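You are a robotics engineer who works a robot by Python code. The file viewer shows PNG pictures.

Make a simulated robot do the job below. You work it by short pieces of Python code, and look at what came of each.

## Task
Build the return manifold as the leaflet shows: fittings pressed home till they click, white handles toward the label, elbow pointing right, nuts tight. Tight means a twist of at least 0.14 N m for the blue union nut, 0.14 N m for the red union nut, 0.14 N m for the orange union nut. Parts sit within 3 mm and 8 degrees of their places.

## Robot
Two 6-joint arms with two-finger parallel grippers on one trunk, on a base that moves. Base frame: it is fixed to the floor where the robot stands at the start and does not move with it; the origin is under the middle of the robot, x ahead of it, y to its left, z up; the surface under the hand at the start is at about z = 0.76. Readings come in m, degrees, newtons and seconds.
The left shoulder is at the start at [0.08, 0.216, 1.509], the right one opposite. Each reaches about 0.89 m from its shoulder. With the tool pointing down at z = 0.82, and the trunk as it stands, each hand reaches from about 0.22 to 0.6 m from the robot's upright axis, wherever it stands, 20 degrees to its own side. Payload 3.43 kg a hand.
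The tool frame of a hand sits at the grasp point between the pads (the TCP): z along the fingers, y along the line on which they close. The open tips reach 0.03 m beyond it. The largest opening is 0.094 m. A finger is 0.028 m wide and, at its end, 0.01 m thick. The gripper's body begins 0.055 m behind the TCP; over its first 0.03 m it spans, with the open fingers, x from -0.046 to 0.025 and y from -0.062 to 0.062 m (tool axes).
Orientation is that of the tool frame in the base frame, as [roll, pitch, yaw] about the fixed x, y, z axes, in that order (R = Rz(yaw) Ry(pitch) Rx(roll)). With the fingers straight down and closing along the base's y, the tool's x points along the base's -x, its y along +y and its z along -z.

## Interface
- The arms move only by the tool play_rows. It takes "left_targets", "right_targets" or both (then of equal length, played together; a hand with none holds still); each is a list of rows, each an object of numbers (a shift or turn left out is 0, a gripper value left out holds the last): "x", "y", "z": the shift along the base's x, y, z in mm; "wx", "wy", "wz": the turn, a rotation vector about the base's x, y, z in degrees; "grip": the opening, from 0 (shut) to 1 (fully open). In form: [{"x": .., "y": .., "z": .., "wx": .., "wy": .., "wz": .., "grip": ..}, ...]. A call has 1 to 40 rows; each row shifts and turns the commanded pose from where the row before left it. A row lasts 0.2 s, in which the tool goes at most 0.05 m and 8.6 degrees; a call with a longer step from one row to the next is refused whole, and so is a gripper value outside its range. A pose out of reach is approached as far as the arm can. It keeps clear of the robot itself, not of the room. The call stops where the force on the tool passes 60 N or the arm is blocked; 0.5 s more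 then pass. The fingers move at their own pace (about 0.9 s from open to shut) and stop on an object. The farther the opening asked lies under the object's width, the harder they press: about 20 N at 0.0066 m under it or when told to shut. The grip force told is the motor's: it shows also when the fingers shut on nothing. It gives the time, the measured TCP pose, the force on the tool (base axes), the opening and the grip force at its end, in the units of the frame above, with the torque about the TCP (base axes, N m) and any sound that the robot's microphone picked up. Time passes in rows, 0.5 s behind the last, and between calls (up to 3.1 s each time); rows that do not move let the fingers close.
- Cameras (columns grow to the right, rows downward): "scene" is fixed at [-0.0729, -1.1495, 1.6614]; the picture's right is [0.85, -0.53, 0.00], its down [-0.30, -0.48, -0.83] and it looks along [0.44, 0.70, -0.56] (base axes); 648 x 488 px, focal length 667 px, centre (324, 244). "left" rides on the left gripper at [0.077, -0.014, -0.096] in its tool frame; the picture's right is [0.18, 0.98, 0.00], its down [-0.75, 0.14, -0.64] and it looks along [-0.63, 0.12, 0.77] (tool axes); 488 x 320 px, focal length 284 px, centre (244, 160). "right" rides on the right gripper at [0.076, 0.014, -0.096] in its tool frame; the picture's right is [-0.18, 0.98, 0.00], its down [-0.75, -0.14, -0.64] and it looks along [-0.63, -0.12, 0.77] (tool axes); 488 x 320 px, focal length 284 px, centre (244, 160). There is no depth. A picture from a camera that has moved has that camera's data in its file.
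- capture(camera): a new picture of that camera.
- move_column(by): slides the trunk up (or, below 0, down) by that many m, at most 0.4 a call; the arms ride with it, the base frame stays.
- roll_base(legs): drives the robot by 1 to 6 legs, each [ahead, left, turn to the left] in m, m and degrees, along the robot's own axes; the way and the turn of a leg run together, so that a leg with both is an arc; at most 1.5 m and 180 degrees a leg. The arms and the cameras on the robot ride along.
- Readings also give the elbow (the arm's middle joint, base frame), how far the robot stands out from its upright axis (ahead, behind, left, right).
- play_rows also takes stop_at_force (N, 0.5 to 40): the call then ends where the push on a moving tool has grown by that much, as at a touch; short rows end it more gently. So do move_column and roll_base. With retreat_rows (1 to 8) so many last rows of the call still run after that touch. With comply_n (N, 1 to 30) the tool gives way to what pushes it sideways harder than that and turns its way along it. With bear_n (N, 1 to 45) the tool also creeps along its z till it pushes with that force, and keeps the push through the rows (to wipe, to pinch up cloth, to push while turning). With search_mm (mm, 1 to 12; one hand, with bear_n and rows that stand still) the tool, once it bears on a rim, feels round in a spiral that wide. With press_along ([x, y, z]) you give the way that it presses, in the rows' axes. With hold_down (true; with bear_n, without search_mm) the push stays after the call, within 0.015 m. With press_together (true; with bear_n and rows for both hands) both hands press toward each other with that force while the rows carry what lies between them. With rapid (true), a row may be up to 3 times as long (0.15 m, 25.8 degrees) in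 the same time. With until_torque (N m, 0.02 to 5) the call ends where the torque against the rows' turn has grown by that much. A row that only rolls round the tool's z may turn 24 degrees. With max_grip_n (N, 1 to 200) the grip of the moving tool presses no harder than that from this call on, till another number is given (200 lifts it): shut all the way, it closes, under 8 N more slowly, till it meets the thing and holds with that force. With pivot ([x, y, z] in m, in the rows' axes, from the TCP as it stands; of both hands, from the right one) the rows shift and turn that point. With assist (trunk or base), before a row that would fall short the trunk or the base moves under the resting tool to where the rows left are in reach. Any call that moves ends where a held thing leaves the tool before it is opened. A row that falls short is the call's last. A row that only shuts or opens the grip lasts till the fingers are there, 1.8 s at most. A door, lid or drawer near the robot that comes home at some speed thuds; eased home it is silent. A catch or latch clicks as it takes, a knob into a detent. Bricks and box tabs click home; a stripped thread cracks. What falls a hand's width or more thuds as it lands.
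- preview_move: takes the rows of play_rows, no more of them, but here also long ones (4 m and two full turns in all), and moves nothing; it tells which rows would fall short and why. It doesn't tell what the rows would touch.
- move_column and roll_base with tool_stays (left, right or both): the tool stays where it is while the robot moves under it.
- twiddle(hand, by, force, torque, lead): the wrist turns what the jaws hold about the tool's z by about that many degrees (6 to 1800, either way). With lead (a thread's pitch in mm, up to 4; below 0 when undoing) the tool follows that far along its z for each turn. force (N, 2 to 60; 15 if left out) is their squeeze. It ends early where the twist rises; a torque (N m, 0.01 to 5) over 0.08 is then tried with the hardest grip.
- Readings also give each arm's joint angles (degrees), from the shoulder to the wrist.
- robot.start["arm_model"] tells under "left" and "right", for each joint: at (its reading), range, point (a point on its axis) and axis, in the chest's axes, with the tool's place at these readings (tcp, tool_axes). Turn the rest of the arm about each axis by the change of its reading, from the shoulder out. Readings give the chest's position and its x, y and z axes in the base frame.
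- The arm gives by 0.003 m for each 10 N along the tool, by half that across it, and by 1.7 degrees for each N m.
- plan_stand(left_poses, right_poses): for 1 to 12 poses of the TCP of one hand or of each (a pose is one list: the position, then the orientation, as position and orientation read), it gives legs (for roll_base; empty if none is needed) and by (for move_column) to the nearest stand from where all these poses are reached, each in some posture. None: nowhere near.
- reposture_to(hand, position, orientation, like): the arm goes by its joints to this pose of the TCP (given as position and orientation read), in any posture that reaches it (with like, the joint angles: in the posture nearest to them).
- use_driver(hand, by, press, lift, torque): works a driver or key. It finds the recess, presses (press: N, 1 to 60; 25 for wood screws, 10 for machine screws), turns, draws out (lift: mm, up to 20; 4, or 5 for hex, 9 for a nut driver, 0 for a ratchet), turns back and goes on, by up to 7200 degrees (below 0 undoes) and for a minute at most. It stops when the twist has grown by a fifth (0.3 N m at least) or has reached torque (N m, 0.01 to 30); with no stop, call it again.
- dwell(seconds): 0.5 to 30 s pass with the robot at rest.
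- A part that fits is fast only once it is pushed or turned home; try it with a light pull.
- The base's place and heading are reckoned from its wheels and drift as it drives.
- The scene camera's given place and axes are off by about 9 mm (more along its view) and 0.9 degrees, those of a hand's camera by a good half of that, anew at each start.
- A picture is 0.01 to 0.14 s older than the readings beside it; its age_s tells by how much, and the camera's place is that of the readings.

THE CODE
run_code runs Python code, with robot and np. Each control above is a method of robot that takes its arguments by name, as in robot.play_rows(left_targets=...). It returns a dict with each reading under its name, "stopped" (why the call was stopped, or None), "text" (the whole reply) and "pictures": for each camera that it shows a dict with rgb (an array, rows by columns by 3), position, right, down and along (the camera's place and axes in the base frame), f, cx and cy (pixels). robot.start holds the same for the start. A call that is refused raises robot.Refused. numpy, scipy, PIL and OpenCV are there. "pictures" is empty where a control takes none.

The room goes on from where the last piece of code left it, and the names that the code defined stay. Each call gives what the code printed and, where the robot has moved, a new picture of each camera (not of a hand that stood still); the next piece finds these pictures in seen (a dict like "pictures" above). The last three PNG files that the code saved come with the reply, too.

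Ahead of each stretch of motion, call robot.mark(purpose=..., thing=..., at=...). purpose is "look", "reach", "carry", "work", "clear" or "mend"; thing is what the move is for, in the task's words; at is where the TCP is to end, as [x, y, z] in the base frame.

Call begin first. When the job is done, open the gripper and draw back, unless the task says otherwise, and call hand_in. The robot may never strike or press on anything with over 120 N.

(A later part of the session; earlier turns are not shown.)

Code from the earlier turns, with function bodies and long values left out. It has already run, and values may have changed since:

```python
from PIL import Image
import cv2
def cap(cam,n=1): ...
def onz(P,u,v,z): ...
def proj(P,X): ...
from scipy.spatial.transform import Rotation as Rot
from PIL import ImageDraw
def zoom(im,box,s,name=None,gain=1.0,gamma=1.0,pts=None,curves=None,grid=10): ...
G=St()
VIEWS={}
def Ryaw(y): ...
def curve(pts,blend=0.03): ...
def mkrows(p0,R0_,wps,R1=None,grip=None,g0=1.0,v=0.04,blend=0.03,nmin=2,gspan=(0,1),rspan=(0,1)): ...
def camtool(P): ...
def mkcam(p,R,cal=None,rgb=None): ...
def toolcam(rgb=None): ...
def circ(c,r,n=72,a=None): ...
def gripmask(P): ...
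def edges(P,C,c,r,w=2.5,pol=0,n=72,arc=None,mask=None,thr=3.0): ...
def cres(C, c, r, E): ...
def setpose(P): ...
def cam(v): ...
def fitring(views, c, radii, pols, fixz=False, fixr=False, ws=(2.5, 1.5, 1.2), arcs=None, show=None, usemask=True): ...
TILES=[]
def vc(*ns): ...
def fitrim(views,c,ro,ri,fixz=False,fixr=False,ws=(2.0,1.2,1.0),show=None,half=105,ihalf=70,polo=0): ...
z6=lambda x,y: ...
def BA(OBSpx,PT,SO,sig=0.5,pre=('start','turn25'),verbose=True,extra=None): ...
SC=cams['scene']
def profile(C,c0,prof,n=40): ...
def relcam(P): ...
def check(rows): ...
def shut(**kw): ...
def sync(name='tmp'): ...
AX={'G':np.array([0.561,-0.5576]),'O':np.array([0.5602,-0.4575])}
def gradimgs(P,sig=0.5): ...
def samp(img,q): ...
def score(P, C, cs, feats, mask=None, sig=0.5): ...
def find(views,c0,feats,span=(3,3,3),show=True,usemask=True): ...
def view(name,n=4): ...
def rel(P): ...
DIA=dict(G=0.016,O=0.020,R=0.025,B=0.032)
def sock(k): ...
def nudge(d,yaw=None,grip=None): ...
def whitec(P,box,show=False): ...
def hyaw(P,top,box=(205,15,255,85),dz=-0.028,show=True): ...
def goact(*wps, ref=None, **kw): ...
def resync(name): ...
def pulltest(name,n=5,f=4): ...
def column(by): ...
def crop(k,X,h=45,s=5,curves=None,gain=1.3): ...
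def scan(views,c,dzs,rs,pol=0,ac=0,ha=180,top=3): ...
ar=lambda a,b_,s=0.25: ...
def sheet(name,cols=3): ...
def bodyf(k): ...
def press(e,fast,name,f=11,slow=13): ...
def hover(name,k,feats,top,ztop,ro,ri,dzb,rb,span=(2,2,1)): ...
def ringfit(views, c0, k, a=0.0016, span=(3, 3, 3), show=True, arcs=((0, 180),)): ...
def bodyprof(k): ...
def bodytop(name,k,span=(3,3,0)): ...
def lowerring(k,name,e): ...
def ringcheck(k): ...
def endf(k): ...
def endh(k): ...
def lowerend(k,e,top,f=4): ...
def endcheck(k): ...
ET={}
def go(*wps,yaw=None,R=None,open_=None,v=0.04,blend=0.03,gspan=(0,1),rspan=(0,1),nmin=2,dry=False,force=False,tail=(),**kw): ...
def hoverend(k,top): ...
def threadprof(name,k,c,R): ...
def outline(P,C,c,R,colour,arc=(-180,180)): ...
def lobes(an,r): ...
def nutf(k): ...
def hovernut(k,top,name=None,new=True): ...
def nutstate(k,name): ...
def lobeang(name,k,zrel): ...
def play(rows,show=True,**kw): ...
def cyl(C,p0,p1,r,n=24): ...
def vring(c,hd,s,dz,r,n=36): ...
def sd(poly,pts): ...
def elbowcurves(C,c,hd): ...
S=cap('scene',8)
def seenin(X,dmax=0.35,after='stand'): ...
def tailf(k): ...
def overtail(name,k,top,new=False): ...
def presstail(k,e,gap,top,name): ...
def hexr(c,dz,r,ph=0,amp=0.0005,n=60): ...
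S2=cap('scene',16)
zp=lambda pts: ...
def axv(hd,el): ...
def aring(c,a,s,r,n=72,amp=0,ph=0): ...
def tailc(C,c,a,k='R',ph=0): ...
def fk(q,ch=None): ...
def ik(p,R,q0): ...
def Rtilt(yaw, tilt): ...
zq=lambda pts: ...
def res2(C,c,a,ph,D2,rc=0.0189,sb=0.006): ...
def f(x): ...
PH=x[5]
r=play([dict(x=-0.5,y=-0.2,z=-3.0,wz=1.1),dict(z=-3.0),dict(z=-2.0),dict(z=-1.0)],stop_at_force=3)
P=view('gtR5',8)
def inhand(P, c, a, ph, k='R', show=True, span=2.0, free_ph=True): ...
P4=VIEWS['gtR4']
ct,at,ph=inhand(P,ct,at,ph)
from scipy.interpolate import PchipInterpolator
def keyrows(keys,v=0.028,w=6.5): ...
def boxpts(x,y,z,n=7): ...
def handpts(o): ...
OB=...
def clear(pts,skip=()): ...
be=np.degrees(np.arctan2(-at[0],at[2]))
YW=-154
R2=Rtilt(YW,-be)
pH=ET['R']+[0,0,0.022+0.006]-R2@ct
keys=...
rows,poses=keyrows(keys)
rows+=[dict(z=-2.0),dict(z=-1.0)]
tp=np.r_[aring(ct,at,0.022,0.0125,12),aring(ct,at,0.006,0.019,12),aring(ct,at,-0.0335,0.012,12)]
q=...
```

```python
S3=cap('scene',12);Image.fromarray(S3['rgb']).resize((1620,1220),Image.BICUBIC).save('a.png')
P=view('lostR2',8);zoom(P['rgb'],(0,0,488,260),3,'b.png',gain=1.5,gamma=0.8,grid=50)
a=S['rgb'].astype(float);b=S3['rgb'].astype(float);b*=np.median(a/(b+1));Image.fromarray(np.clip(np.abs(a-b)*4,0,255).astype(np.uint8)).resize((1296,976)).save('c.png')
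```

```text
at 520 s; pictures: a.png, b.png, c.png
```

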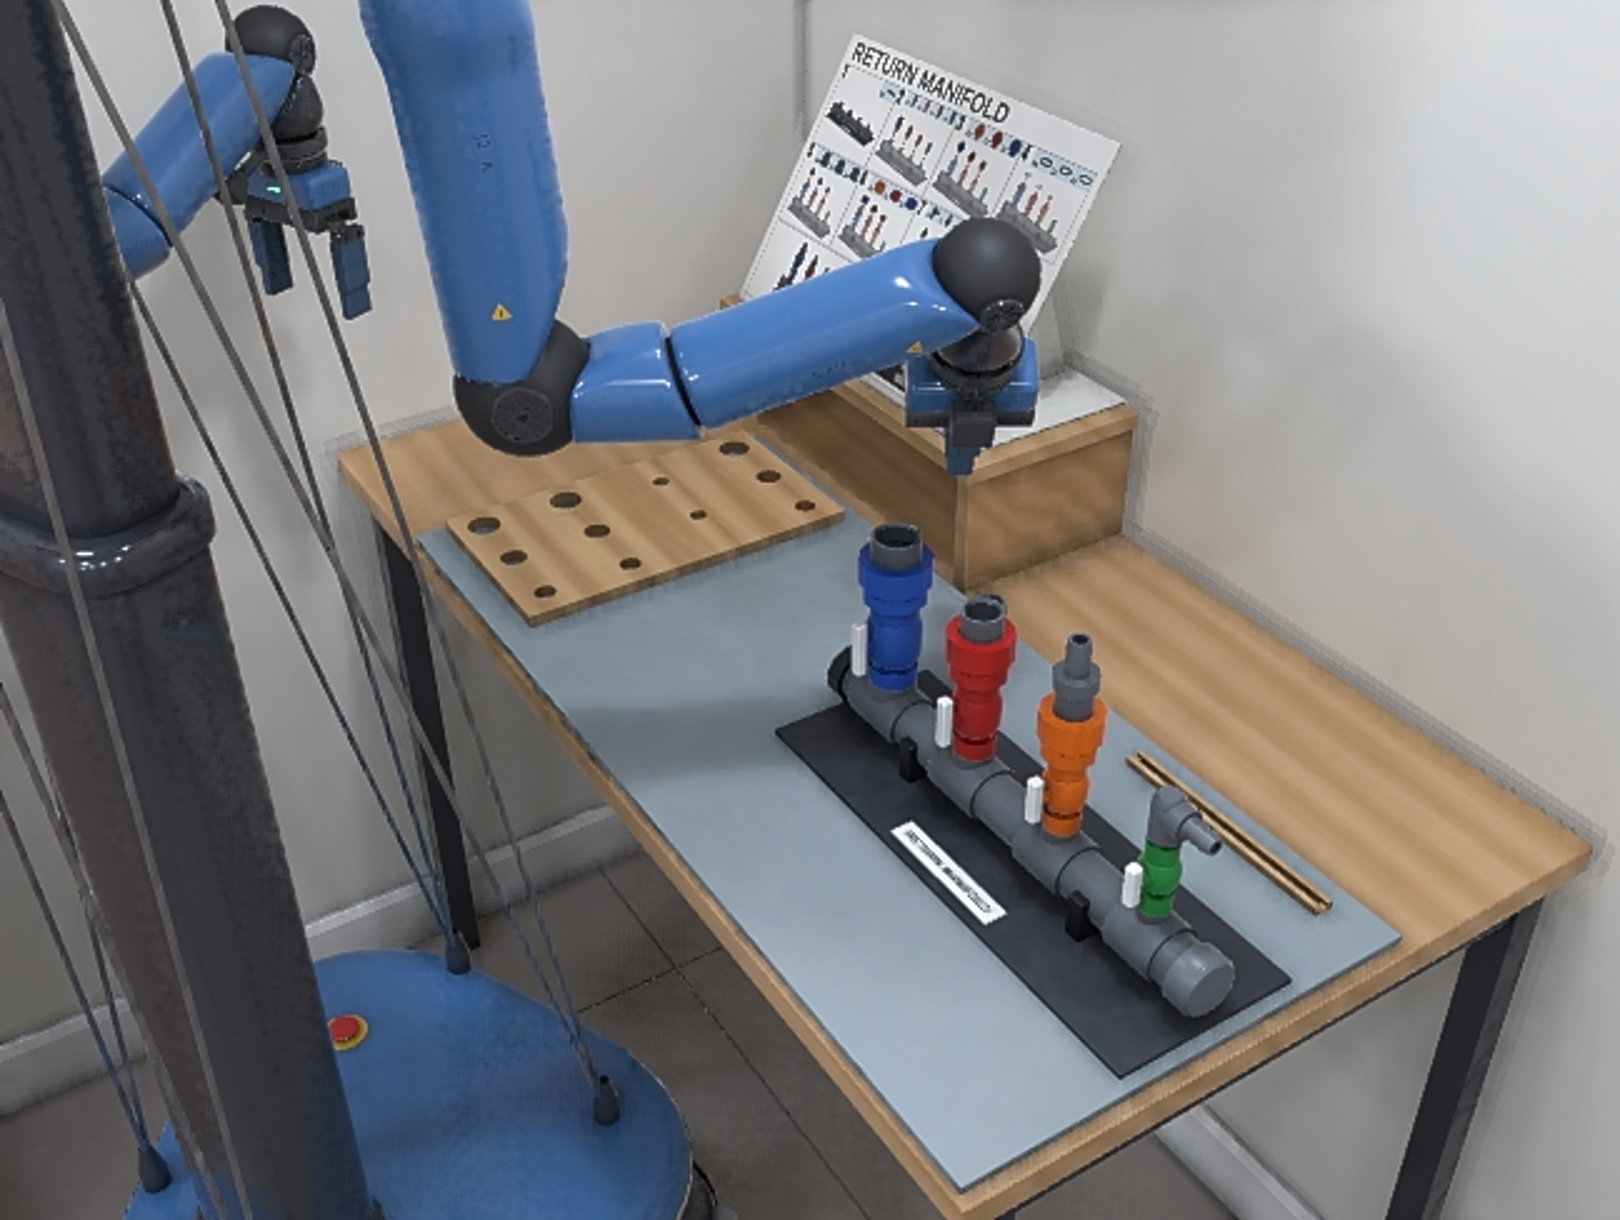

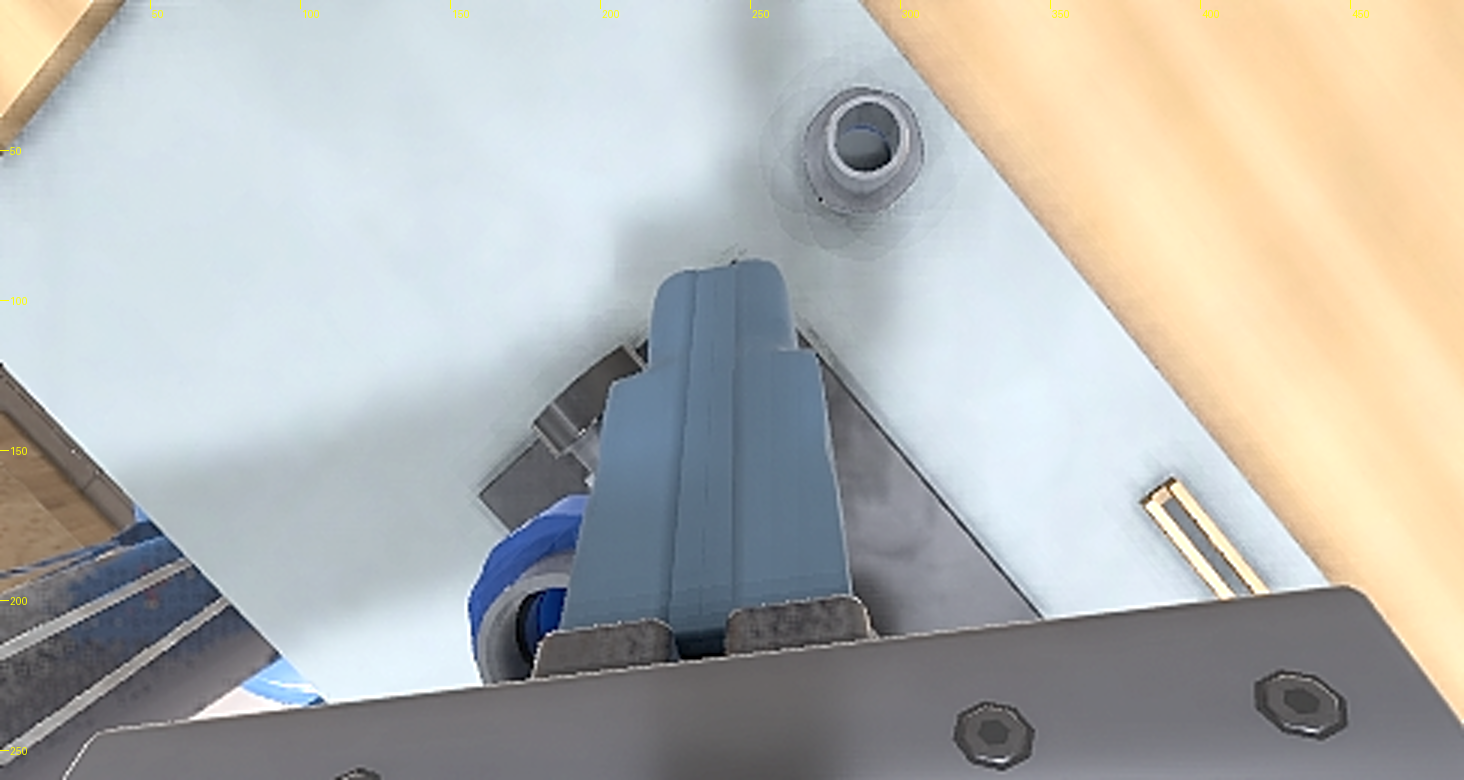

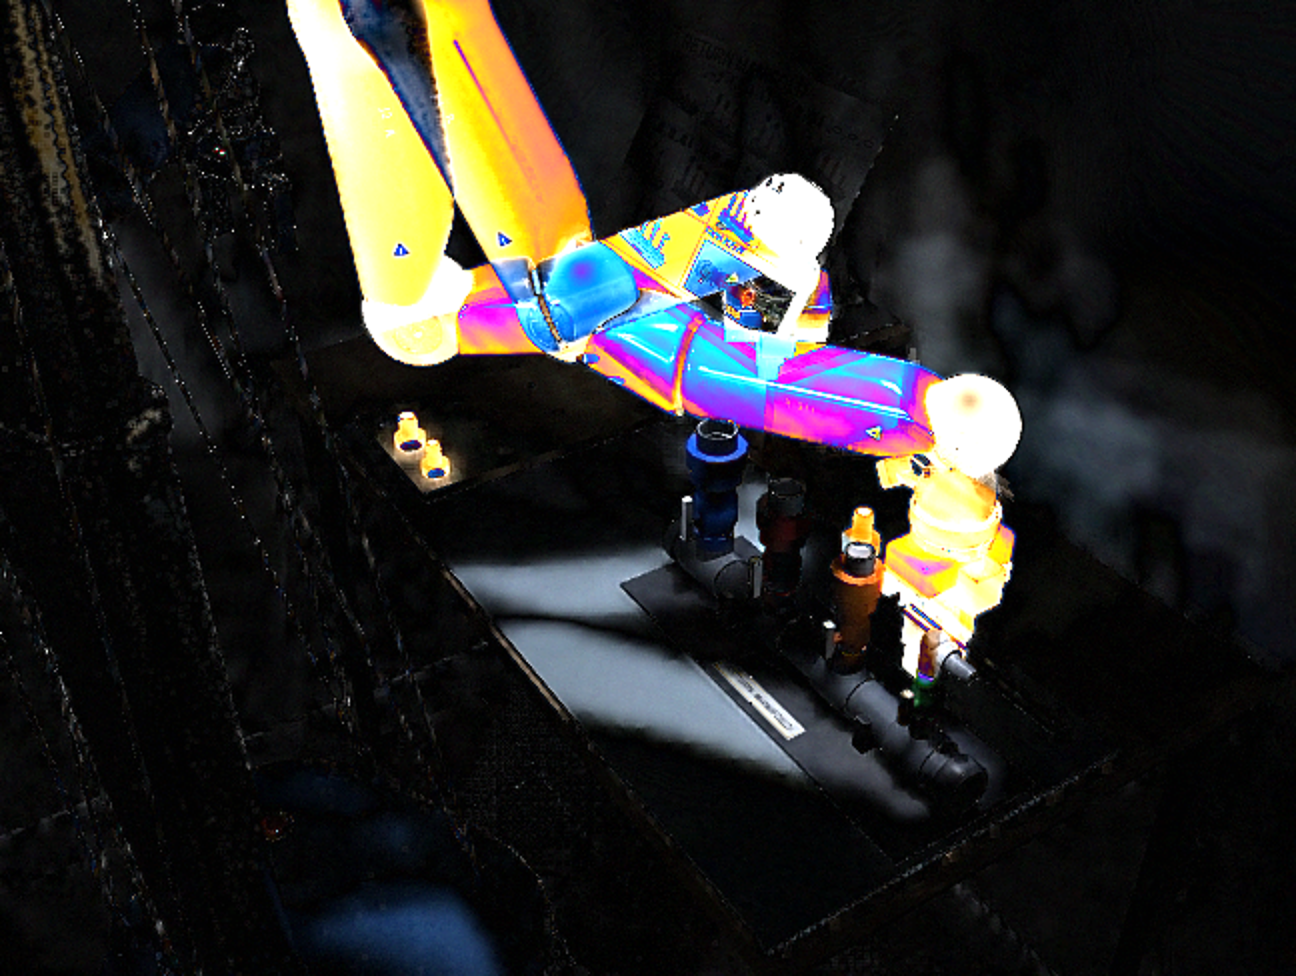

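```python
robot.mark(purpose='mend',thing='hose tail for the red union',at=[float(v) for v in G.p])
play([dict(grip=0.075/0.094)])
P=view('lostR3',8);zoom(P['rgb'],(150,20,340,220),5,'b.png',gain=1.4,gamma=0.8);
```

```text
stopped=None | clock=521.3 | position=[0.631, -0.2287, 1.0256] | orientation=[179.9, -28.4, 58.3] | force=[-0.3, -0.2, 0.0] | mean force=[0.06, -0.03, 0.24] | ft_torque=[0.0, -0.01, 0.03] | opening=0.0747 | grip_force=0.1 | joint angles=[52.1, -3.7, 0.0, 112.4, 29.3, -104.3, 102.9] | right joints allow a turn about the tool's z of=[70.0, -270.0] | chest position=[0.1266, 0.0004, 1.5037]
   cmd [ 0.6317 -0.2278  1.0259]
at 521 s; pictures: scene, right, b.png
```

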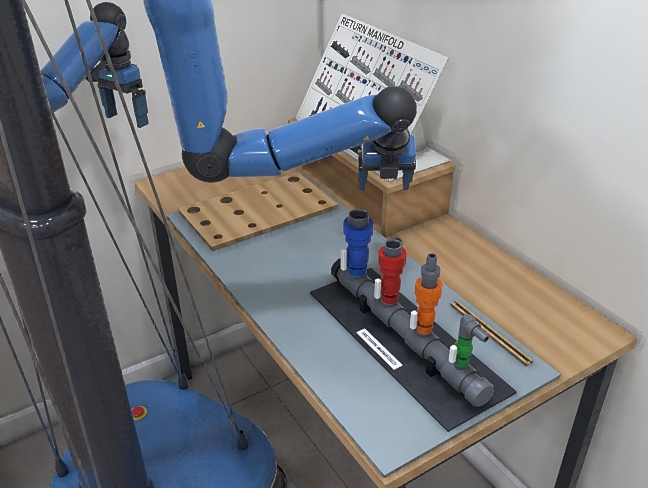

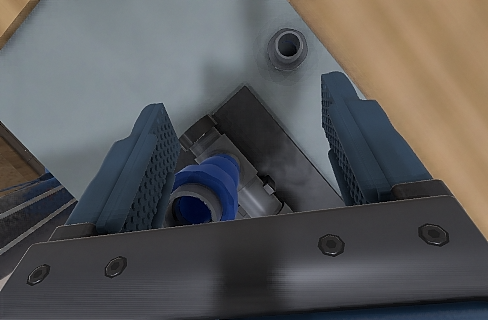

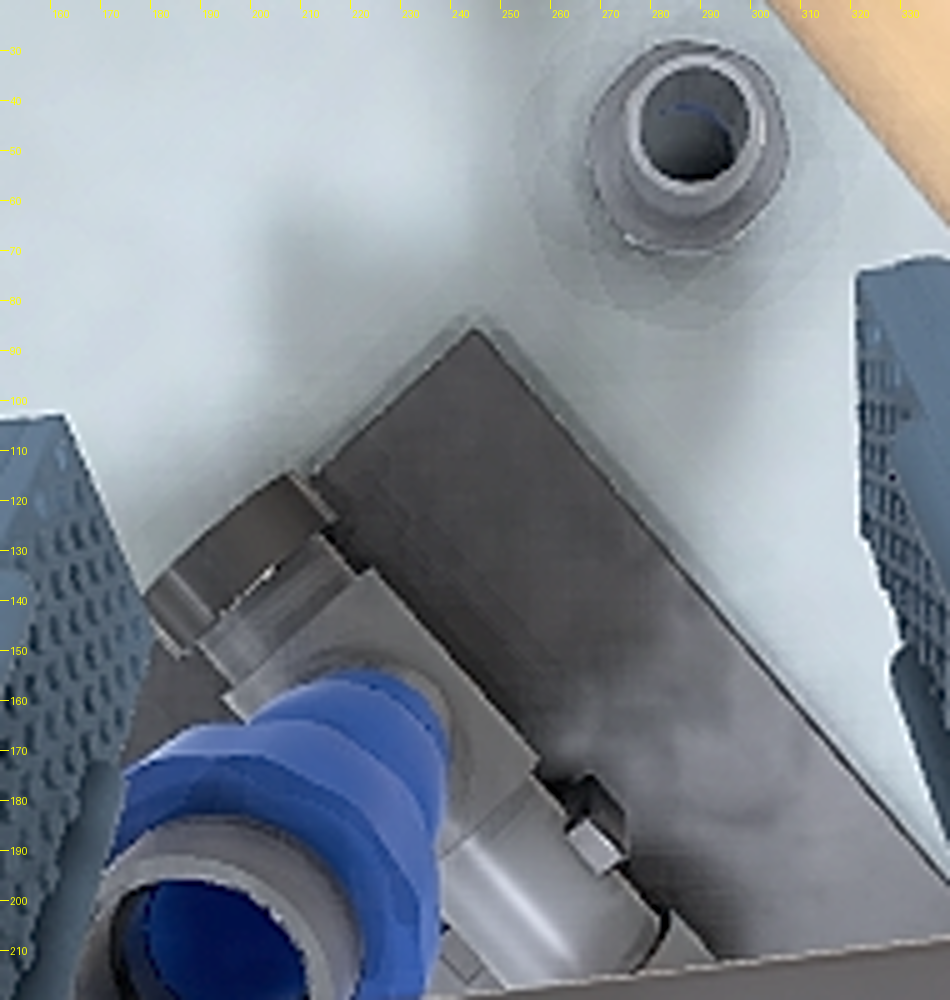

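```python
S4=cap('scene',16)
TILES.append(zoom(S2['rgb'],(280,150,460,300),5,gain=1.6,gamma=0.75));TILES.append(zoom(S4['rgb'],(280,150,460,300),5,gain=1.6,gamma=0.75));sheet('a.png')
def ortho(P,C,z=0.785,x=(0.3,0.98),y=(-0.7,0.45),s=1000):
    xs=np.arange(x[1],x[0],-1/s);ys=np.arange(y[1],y[0],-1/s);X=np.stack(list(np.meshgrid(xs,ys,indexing='ij'))+[np.full((len(xs),len(ys)),z)],-1)
    q=proj(C,X).astype(np.float32)-0.5;q[((X-C['position'])@C['along'])<0]=-10
    return cv2.remap(P['rgb'],q[...,0],q[...,1],cv2.INTER_LINEAR)
I=Image.fromarray(np.concatenate([ortho(S4,SC),ortho(VIEWS['lostR3'],cam('lostR3'))],0));Dr=ImageDraw.Draw(I)
for o in(0,681):
    for yy in np.arange(-0.6,0.45,0.1):Dr.text(((0.45-yy)*1000,o+2),'%.1f'%yy,fill=(255,255,0))
    for xx in np.arange(0.4,0.95,0.1):Dr.text((2,o+(0.98-xx)*1000),'%.1f'%xx,fill=(255,255,0))
I.save('b.png')
```

```text
at 521 s; pictures: a.png, b.png
```

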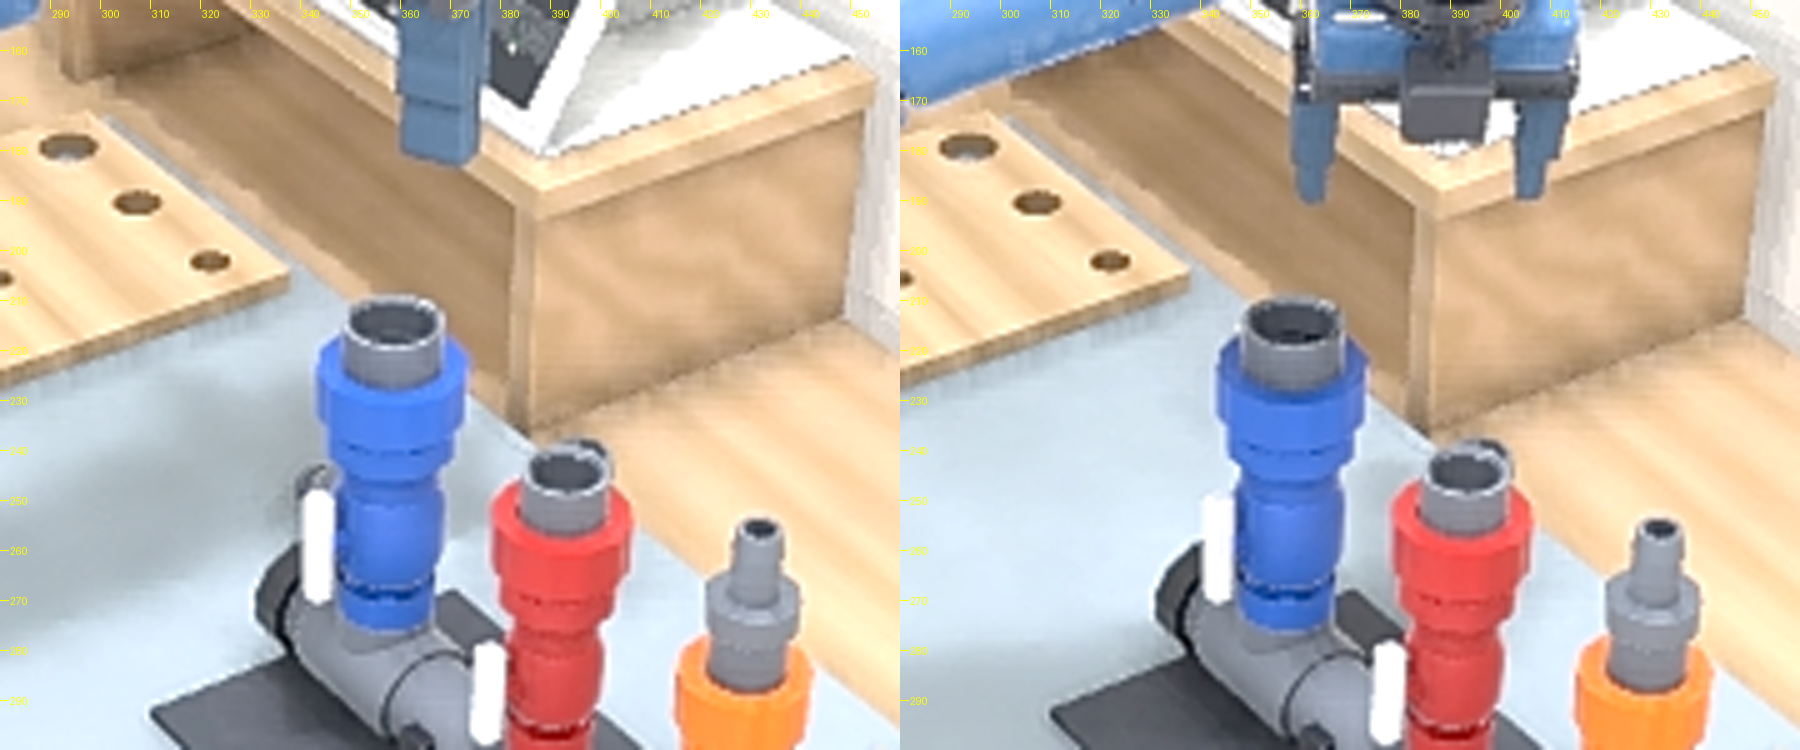

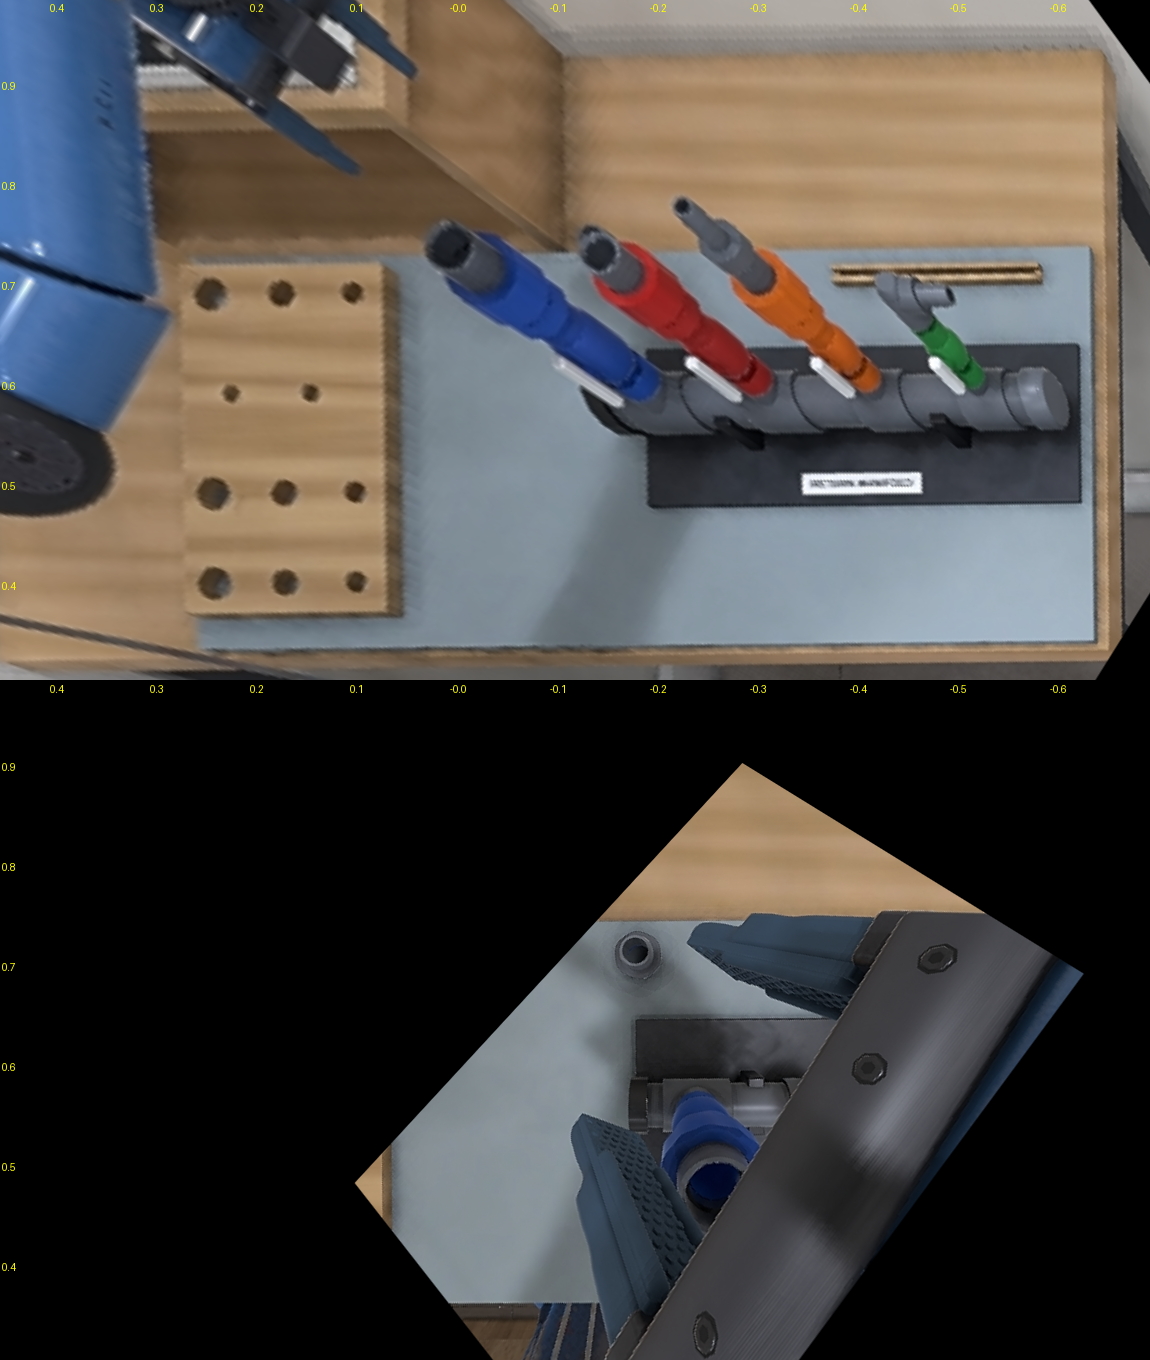

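```python
for k in['gnR2','overnR','onR','gnB2','gnB4','gnB5','gnO2','overnO']:
    I=zoom(VIEWS[k]['rgb'],(165,45,325,205),3,gain=1.4,gamma=0.8,grid=20);ImageDraw.Draw(I).text((200,460),k+' %.4f'%VIEWS[k]['open'],fill=(255,0,255));TILES.append(I)
sheet('a.png')
for k in VIEWS:
    if k.startswith(('g','over')):print(k,VIEWS[k]['open'],np.round(VIEWS[k]['pose0'],4),end=' | ')
```

```text
gG 0.0439 [0.5908 0.2276 0.844 ] | gG2 0.0236 [0.5915 0.2277 0.8433] | overPG 0.0235 [ 0.5619 -0.5575  0.9272] | gO 0.0482 [0.6893 0.1038 0.8478] | gO2 0.0271 [0.6934 0.1046 0.8484] | overPO 0.027 [ 0.5618 -0.4572  0.9339] | gR 0.05 [0.692  0.1765 0.8527] | overPR 0.0323 [ 0.5606 -0.3538  0.9408] | gB 0.0604 [0.6908 0.2494 0.8613] | overPB 0.0399 [ 0.5604 -0.2419  0.9471] | gbB 0.0644 [ 0.6802 -0.258   0.8242] | gbB2 0.0515 [ 0.6792 -0.2582  0.8234] | overbB 0.0515 [ 0.5606 -0.2441  0.9758] | gbR 0.0581 [0.4918 0.1712 0.823 ] | gbR2 0.0451 [0.4913 0.174  0.8239] | overbR 0.0451 [ 0.5586 -0.354   0.9664] | gbO 0.0571 [0.49   0.1052 0.8245] | gbO2 0.0398 [0.4903 0.1034 0.8227] | overbO 0.0398 [ 0.5603 -0.4572  0.96  ] | grO 0.0461 [ 0.7134 -0.5479  0.8146] | grO2 0.0297 [ 0.7131 -0.5488  0.8059] | overrO 0.0297 [ 0.5625 -0.4564  0.9745] | grR 0.0497 [ 0.7123 -0.4775  0.8167] | grR2 0.035 [ 0.7121 -0.4801  0.8065] | overrR 0.035 [ 0.56   -0.353   0.9756] | grB 0.0557 [ 0.7127 -0.4064  0.8114] | grB2 0.0417 [ 0.7124 -0.4101  0.8078] | overrB 0.0417 [ 0.5595 -0.2404  0.9865] | geO 0.0526 [0.5812 0.0127 0.8098] | geO2 0.0269 [0.5796 0.0086 0.8091] | overeO 0.0269 [ 0.559  -0.4554  0.9783] | geR 0.0517 [ 0.5755 -0.1192  0.8086] | geR2 0.0315 [ 0.5743 -0.1186  0.8085] | overeR 0.0314 [ 0.5617 -0.3523  0.9813] | geB 0.0597 [0.6575 0.0185 0.8115] | geB2 0.0392 [0.6571 0.0186 0.8116] | overeB 0.0388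 [ 0.5602 -0.2416  0.9918] | gnB 0.0798 [ 0.6593 -0.0983  0.8061] | gnB2 0.0576 [ 0.6587 -0.0993  0.8045] | overnB 0.0595 [ 0.5626 -0.2433  0.9875] | gnB3 0.0801 [ 0.6564 -0.0931  0.8025] | gnB4 0.0596 [ 0.6564 -0.0928  0.8029] | gnB5 0.0595 [ 0.6564 -0.093   0.8233] | gnR 0.0679 [ 0.3999 -0.4832  0.8032] | gnR2 0.0527 [ 0.4    -0.483   0.8029] | overnR 0.0521 [ 0.5634 -0.3525  0.9848] | gnO 0.066 [ 0.3815 -0.5668  0.8011] | gnO2 0.0473 [ 0.3815 -0.5665  0.8206] | overnO 0.0473 [ 0.56   -0.4594  0.9807] | gE 0.0484 [0.5919 0.1485 0.8196] | gE2 0.0232 [0.5906 0.147  0.8202] | overE 0.0232 [ 0.5609 -0.5588  0.9494] | gtO 0.0503 [0.401  0.1044 0.8134] | gtO2 0.033 [0.4011 0.1044 0.8138] | overtO 0.033 [ 0.5594 -0.4588  1.0052] | gtR 0.057 [0.4019 0.1759 0.8143] | gtR2 0.0382 [0.4023 0.1763 0.8145] | gtR3 0.0575 [ 0.6276 -0.1122  0.8111] | gtR4 0.0372 [ 0.6272 -0.1127  0.8029] | gtR5 0.0372 [ 0.6281 -0.1131  0.8324] |
at 521 s; pictures: a.png
```

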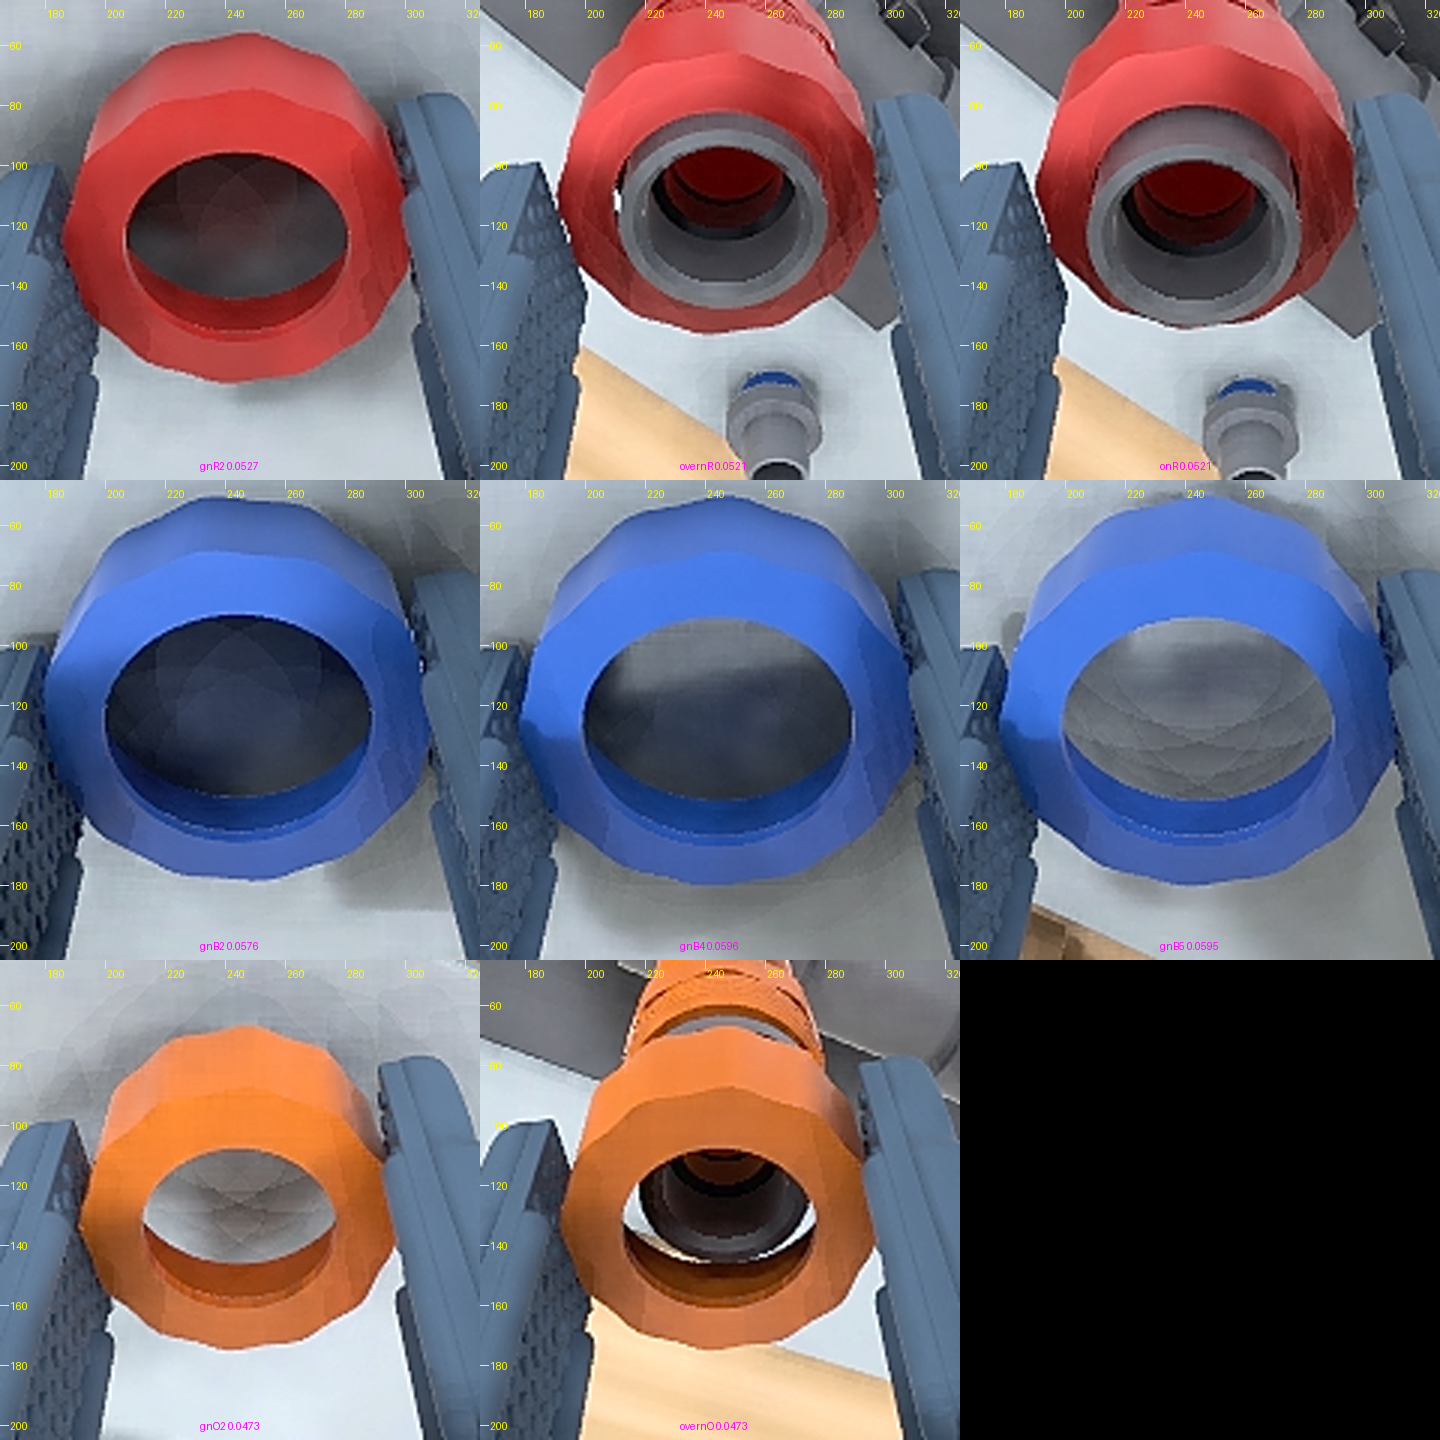

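```python
print(' | '.join(f"{k} {P_['chest'][0]:.4f} {P_['chest'][1]:.4f} {P_['chest'][2]:.4f}" for k,P_ in VIEWS.items() if 'chest' in P_))
print(robot.start.keys())
print([m for m in dir(robot) if not m.startswith('_')])
```

```text
turn25 -0.0004 0.0001 1.5072 | stand 0.1280 0.0007 1.5087 | mid 0.1262 0.0002 1.5073 | aboveG 0.1262 -0.0000 1.5073 | hoverG 0.1261 -0.0002 1.4232 | gG 0.1262 0.0000 1.4232 | gG2 0.1262 -0.0001 1.4232 | nearPG 0.1262 -0.0004 1.4232 | overPG 0.1263 0.0000 1.4232 | inPG 0.1256 -0.0001 1.4231 | pullPG 0.1260 -0.0004 1.4233 | twPG 0.1262 -0.0003 1.4232 | gO 0.1261 -0.0001 1.4232 | gO2 0.1258 -0.0004 1.4232 | nearPO 0.1261 -0.0004 1.4232 | overPO 0.1261 0.0000 1.4232 | inPO 0.1261 -0.0004 1.4232 | inPO2 0.1260 -0.0003 1.4231 | pullPO 0.1263 -0.0006 1.4232 | gR 0.1261 -0.0001 1.4232 | nearPR 0.1261 -0.0003 1.4232 | overPR 0.1262 -0.0004 1.4232 | inPR 0.1262 -0.0005 1.4232 | inPR2 0.1258 -0.0004 1.4231 | pullPR 0.1275 -0.0012 1.4220 | gB 0.1267 0.0003 1.4238 | nearPB 0.1269 -0.0012 1.5044 | overPB 0.1271 -0.0012 1.5044 | inPB 0.1269 -0.0012 1.5043 | pullPB 0.1269 -0.0012 1.5044 | gbB 0.1270 -0.0013 1.5044 | gbB2 0.1270 -0.0014 1.5044 | overbB 0.1274 -0.0015 1.5044 | inbB 0.1269 -0.0013 1.5043 | pullbB 0.1269 -0.0013 1.5044 | gbR 0.1268 -0.0012 1.5044 | gbR2 0.1267 -0.0012 1.5044 | overbR 0.1268 -0.0011 1.5044 | inbR 0.1259 0.0005 1.5037 | pullbR 0.1261 0.0004 1.5038 | gbO 0.1275 -0.0007 1.5039 | gbO2 0.1273 -0.0007 1.5039 | overbO 0.1273 -0.0003 1.5039 | inbO 0.1264 0.0006 1.5039 | pullbO 0.1273 -0.0003 1.5042 | hovrO 0.1272 -0.0000 1.5042 | grO 0.1266 -0.0010 1.3721 | grO2 0.1269 -0.0011 1.3721 | overrO 0.1284 -0.0011 1.4358 | inrO 0.1280 -0.0009 1.4358 | relrO 0.1281 -0.0008 1.4358 | grR 0.1284 -0.0009 1.4358 | grR2 0.1269 -0.0005 1.4375 | overrR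 0.1278 -0.0003 1.4711 | inrR 0.1273 0.0002 1.4711 | relrR 0.1273 0.0001 1.4711 | grB 0.1271 0.0003 1.4711 | grB2 0.1273 0.0002 1.4711 | overrB 0.1273 0.0001 1.5038 | inrB 0.1275 0.0001 1.5038 | relrB 0.1277 0.0001 1.5038 | geO 0.1275 0.0001 1.5038 | geO2 0.1274 0.0001 1.5038 | overeO 0.1275 0.0006 1.5038 | ineO 0.1272 -0.0002 1.5038 | releO 0.1275 0.0000 1.5038 | geR 0.1275 0.0002 1.5039 | geR2 0.1275 0.0000 1.5038 | overeR 0.1275 0.0000 1.5038 | ineR 0.1274 0.0000 1.5038 | releR 0.1276 0.0001 1.5038 | geB 0.1275 0.0003 1.5038 | geB2 0.1276 0.0001 1.5038 | overeB 0.1276 0.0001 1.5038 | ineB 0.1274 0.0002 1.5038 | releB 0.1276 0.0000 1.5038 | gnB 0.1277 0.0001 1.5038 | gnB2 0.1274 0.0001 1.5038 | overnB 0.1275 0.0000 1.5038 | lost 0.1276 0.0000 1.5039 | gnB3 0.1276 0.0001 1.5038 | gnB4 0.1275 0.0001 1.5038 | gnB5 0.1275 0.0001 1.5038 | onB 0.1275 0.0001 1.5038 | st1B 0.1261 -0.0009 1.5039 | tw1B 0.1272 0.0003 1.5047 | tw2B 0.1272 0.0003 1.5047 | chkB 0.1271 0.0004 1.5047 | gnR 0.1272 0.0001 1.5047 | tmp 0.1269 0.0009 1.5037 | hovnR 0.1272 0.0002 1.5047 | gnR2 0.1271 0.0003 1.5047 | overnR 0.1273 0.0002 1.5047 | onR 0.1264 0.0005 1.5036 | onR2 0.1258 0.0002 1.5026 | st1R 0.1253 -0.0014 1.5029 | tw1R 0.1268 0.0001 1.5032 | hovnO 0.1267 0.0000 1.5032 | gnO 0.1268 -0.0001 1.5032 | gnO2 0.1268 0.0000 1.5032 | overnO 0.1271 0.0002 1.5032 | onO 0.1273 -0.0003 1.5032 | onO2 0.1267 0.0001 1.5032 | st1O 0.1268 0.0001 1.5032 | tw1O 0.1269 0.0001 1.5032 | gE 0.1269 0.0002 1.5032 | gE2 0.1268 0.0002 1.5032 | overE 0.1268 -0.0002 1.5032 | inE 0.1269 0.0000 1.5032 | inE2 0.1262 0.0020 1.5040 | pullE 0.1276 -0.0012 1.5049 | upE 0.1276 -0.0015 1.5048 | inE3 0.1272 -0.0008 1.5048 | pullE2 0.1277 -0.0015 1.5049 | relE 0.1277 -0.0014 1.5049 | hovtO 0.1274 -0.0012 1.5048 | gtO 0.1275 -0.0012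 1.5048 | gtO2 0.1275 -0.0012 1.5048 | overtO 0.1275 -0.0015 1.5048 | intO 0.1271 -0.0009 1.5047 | pulltO 0.1275 -0.0012 1.5049 | reltO 0.1275 -0.0011 1.5049 | gtR 0.1274 -0.0012 1.5048 | gtR2 0.1276 -0.0011 1.5048 | lostR 0.1263 0.0001 1.5029 | lookR 0.1263 -0.0000 1.5023 | gtR3 0.1266 0.0002 1.5023 | gtR4 0.1263 0.0001 1.5023 | gtR5 0.1265 0.0002 1.5023 | lostR2 0.1269 0.0009 1.5037 | lostR3 0.1266 0.0004 1.5037
dict_keys(['stopped', 'text', 'clock', 'left_position', 'left_orientation', 'left_force', 'left_ft_torque', 'left_opening', 'left_grip_force', 'left_joint angles', 'left_elbow', 'right_position', 'right_orientation', 'right_force', 'right_ft_torque', 'right_opening', 'right_grip_force', 'right_joint angles', 'right_elbow', 'trunk travel left (down, up)', 'robot x, y, heading', 'stands out', 'chest position', 'chest axes', 'pictures', 'arm_model'])
['Refused', 'start']
at 521 s; pictures: none, as the robot has not moved
```

```python
robot.mark(purpose='mend',thing='hose tail for the red union',at=[0.655,-0.04,0.94])
sync()
rows,poses=keyrows([np.r_[G.p,-121.7,-28.4],[0.64,-0.15,1.01,-80,-10],[0.655,-0.04,0.94,-20,0]],v=0.04,w=8)
print([clear(p+handpts(0.075)@R.T) for p,R in poses][:8],check(rows));assert check(rows) is None
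play(rows)
P=view('lookR2',8);zoom(P['rgb'],(0,0,488,260),3,'b.png',gain=1.5,gamma=0.8,grid=50);
```

```text
[(0.04, 'B'), (0.041, 'B'), (0.044, 'B'), (0.046, 'B'), (0.049, 'B'), (0.051, 'B'), (0.053, 'B'), (0.056, 'B')] None
stopped=None | clock=525.2 | position=[0.655, -0.0413, 0.9396] | orientation=[-179.7, 0.0, 159.8] | force=[-0.7, 0.2, -0.2] | ft_torque=[0.01, 0.01, -0.02] | opening=0.0747 | grip_force=0.0 | joint angles=[6.4, 4.5, 0.0, 92.0, -0.2, -96.8, 38.7] | right joints allow a turn about the tool's z of=[130.0, -210.0] | chest position=[0.1267, 0.0004, 1.5037]
   cmd [ 0.655 -0.04   0.94 ]
at 525 s; pictures: scene, right, b.png
```

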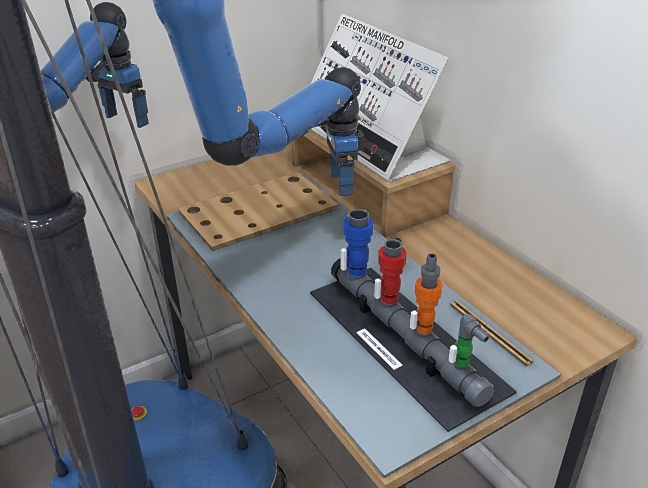

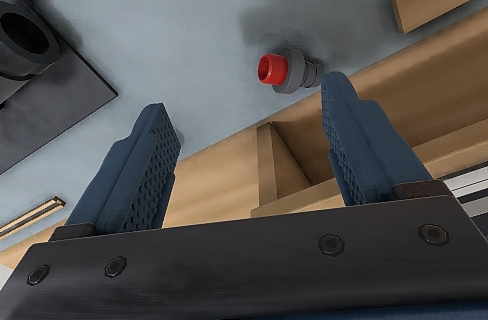

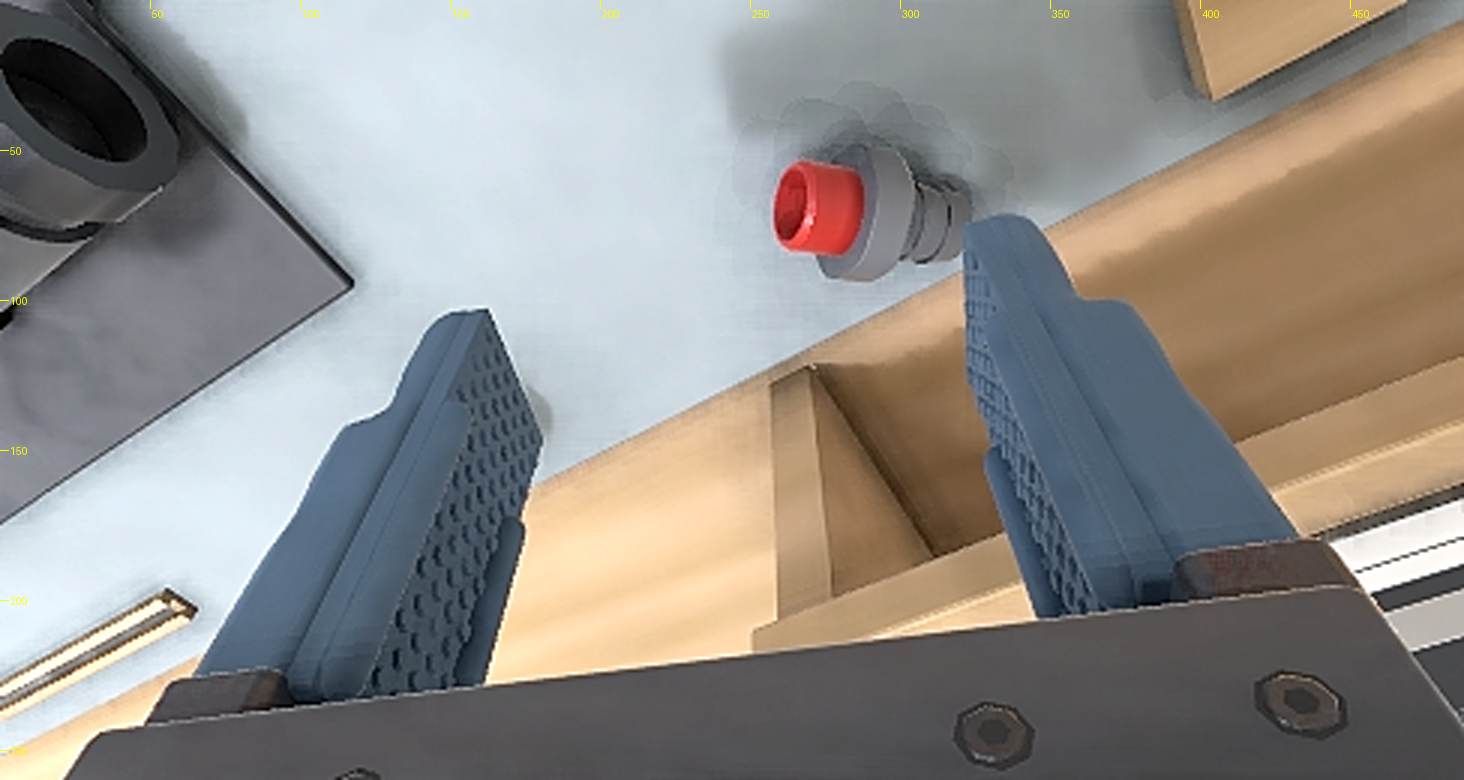

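```python
P=view('lookR2',12)
zoom(P['rgb'],(250,40,330,100),14,'a.png',gain=1.5,gamma=0.8);
C=cam('lookR2');print(onz(C,292,72,0.789),onz(C,264,69,0.796))
for nm,uv,z in(('wall foot',(270.5,121.5),0.7685),('wall foot l',(256.5,127),0.7685),('tray corner',(403.5,33),0.7705),('shelf top corner',(250.5,210.5),0.888)):print(nm,onz(C,*uv,z))
```

```text
[ 0.701  -0.0198  0.789 ] [ 0.6831 -0.0389  0.796 ]
wall foot [ 0.7494 -0.0653  0.7685]
wall foot l [ 0.7479 -0.0821  0.7685]
tray corner [0.7267 0.0778 0.7705]
shelf top corner [ 0.7441 -0.0885  0.888 ]
at 525 s; pictures: a.png
```

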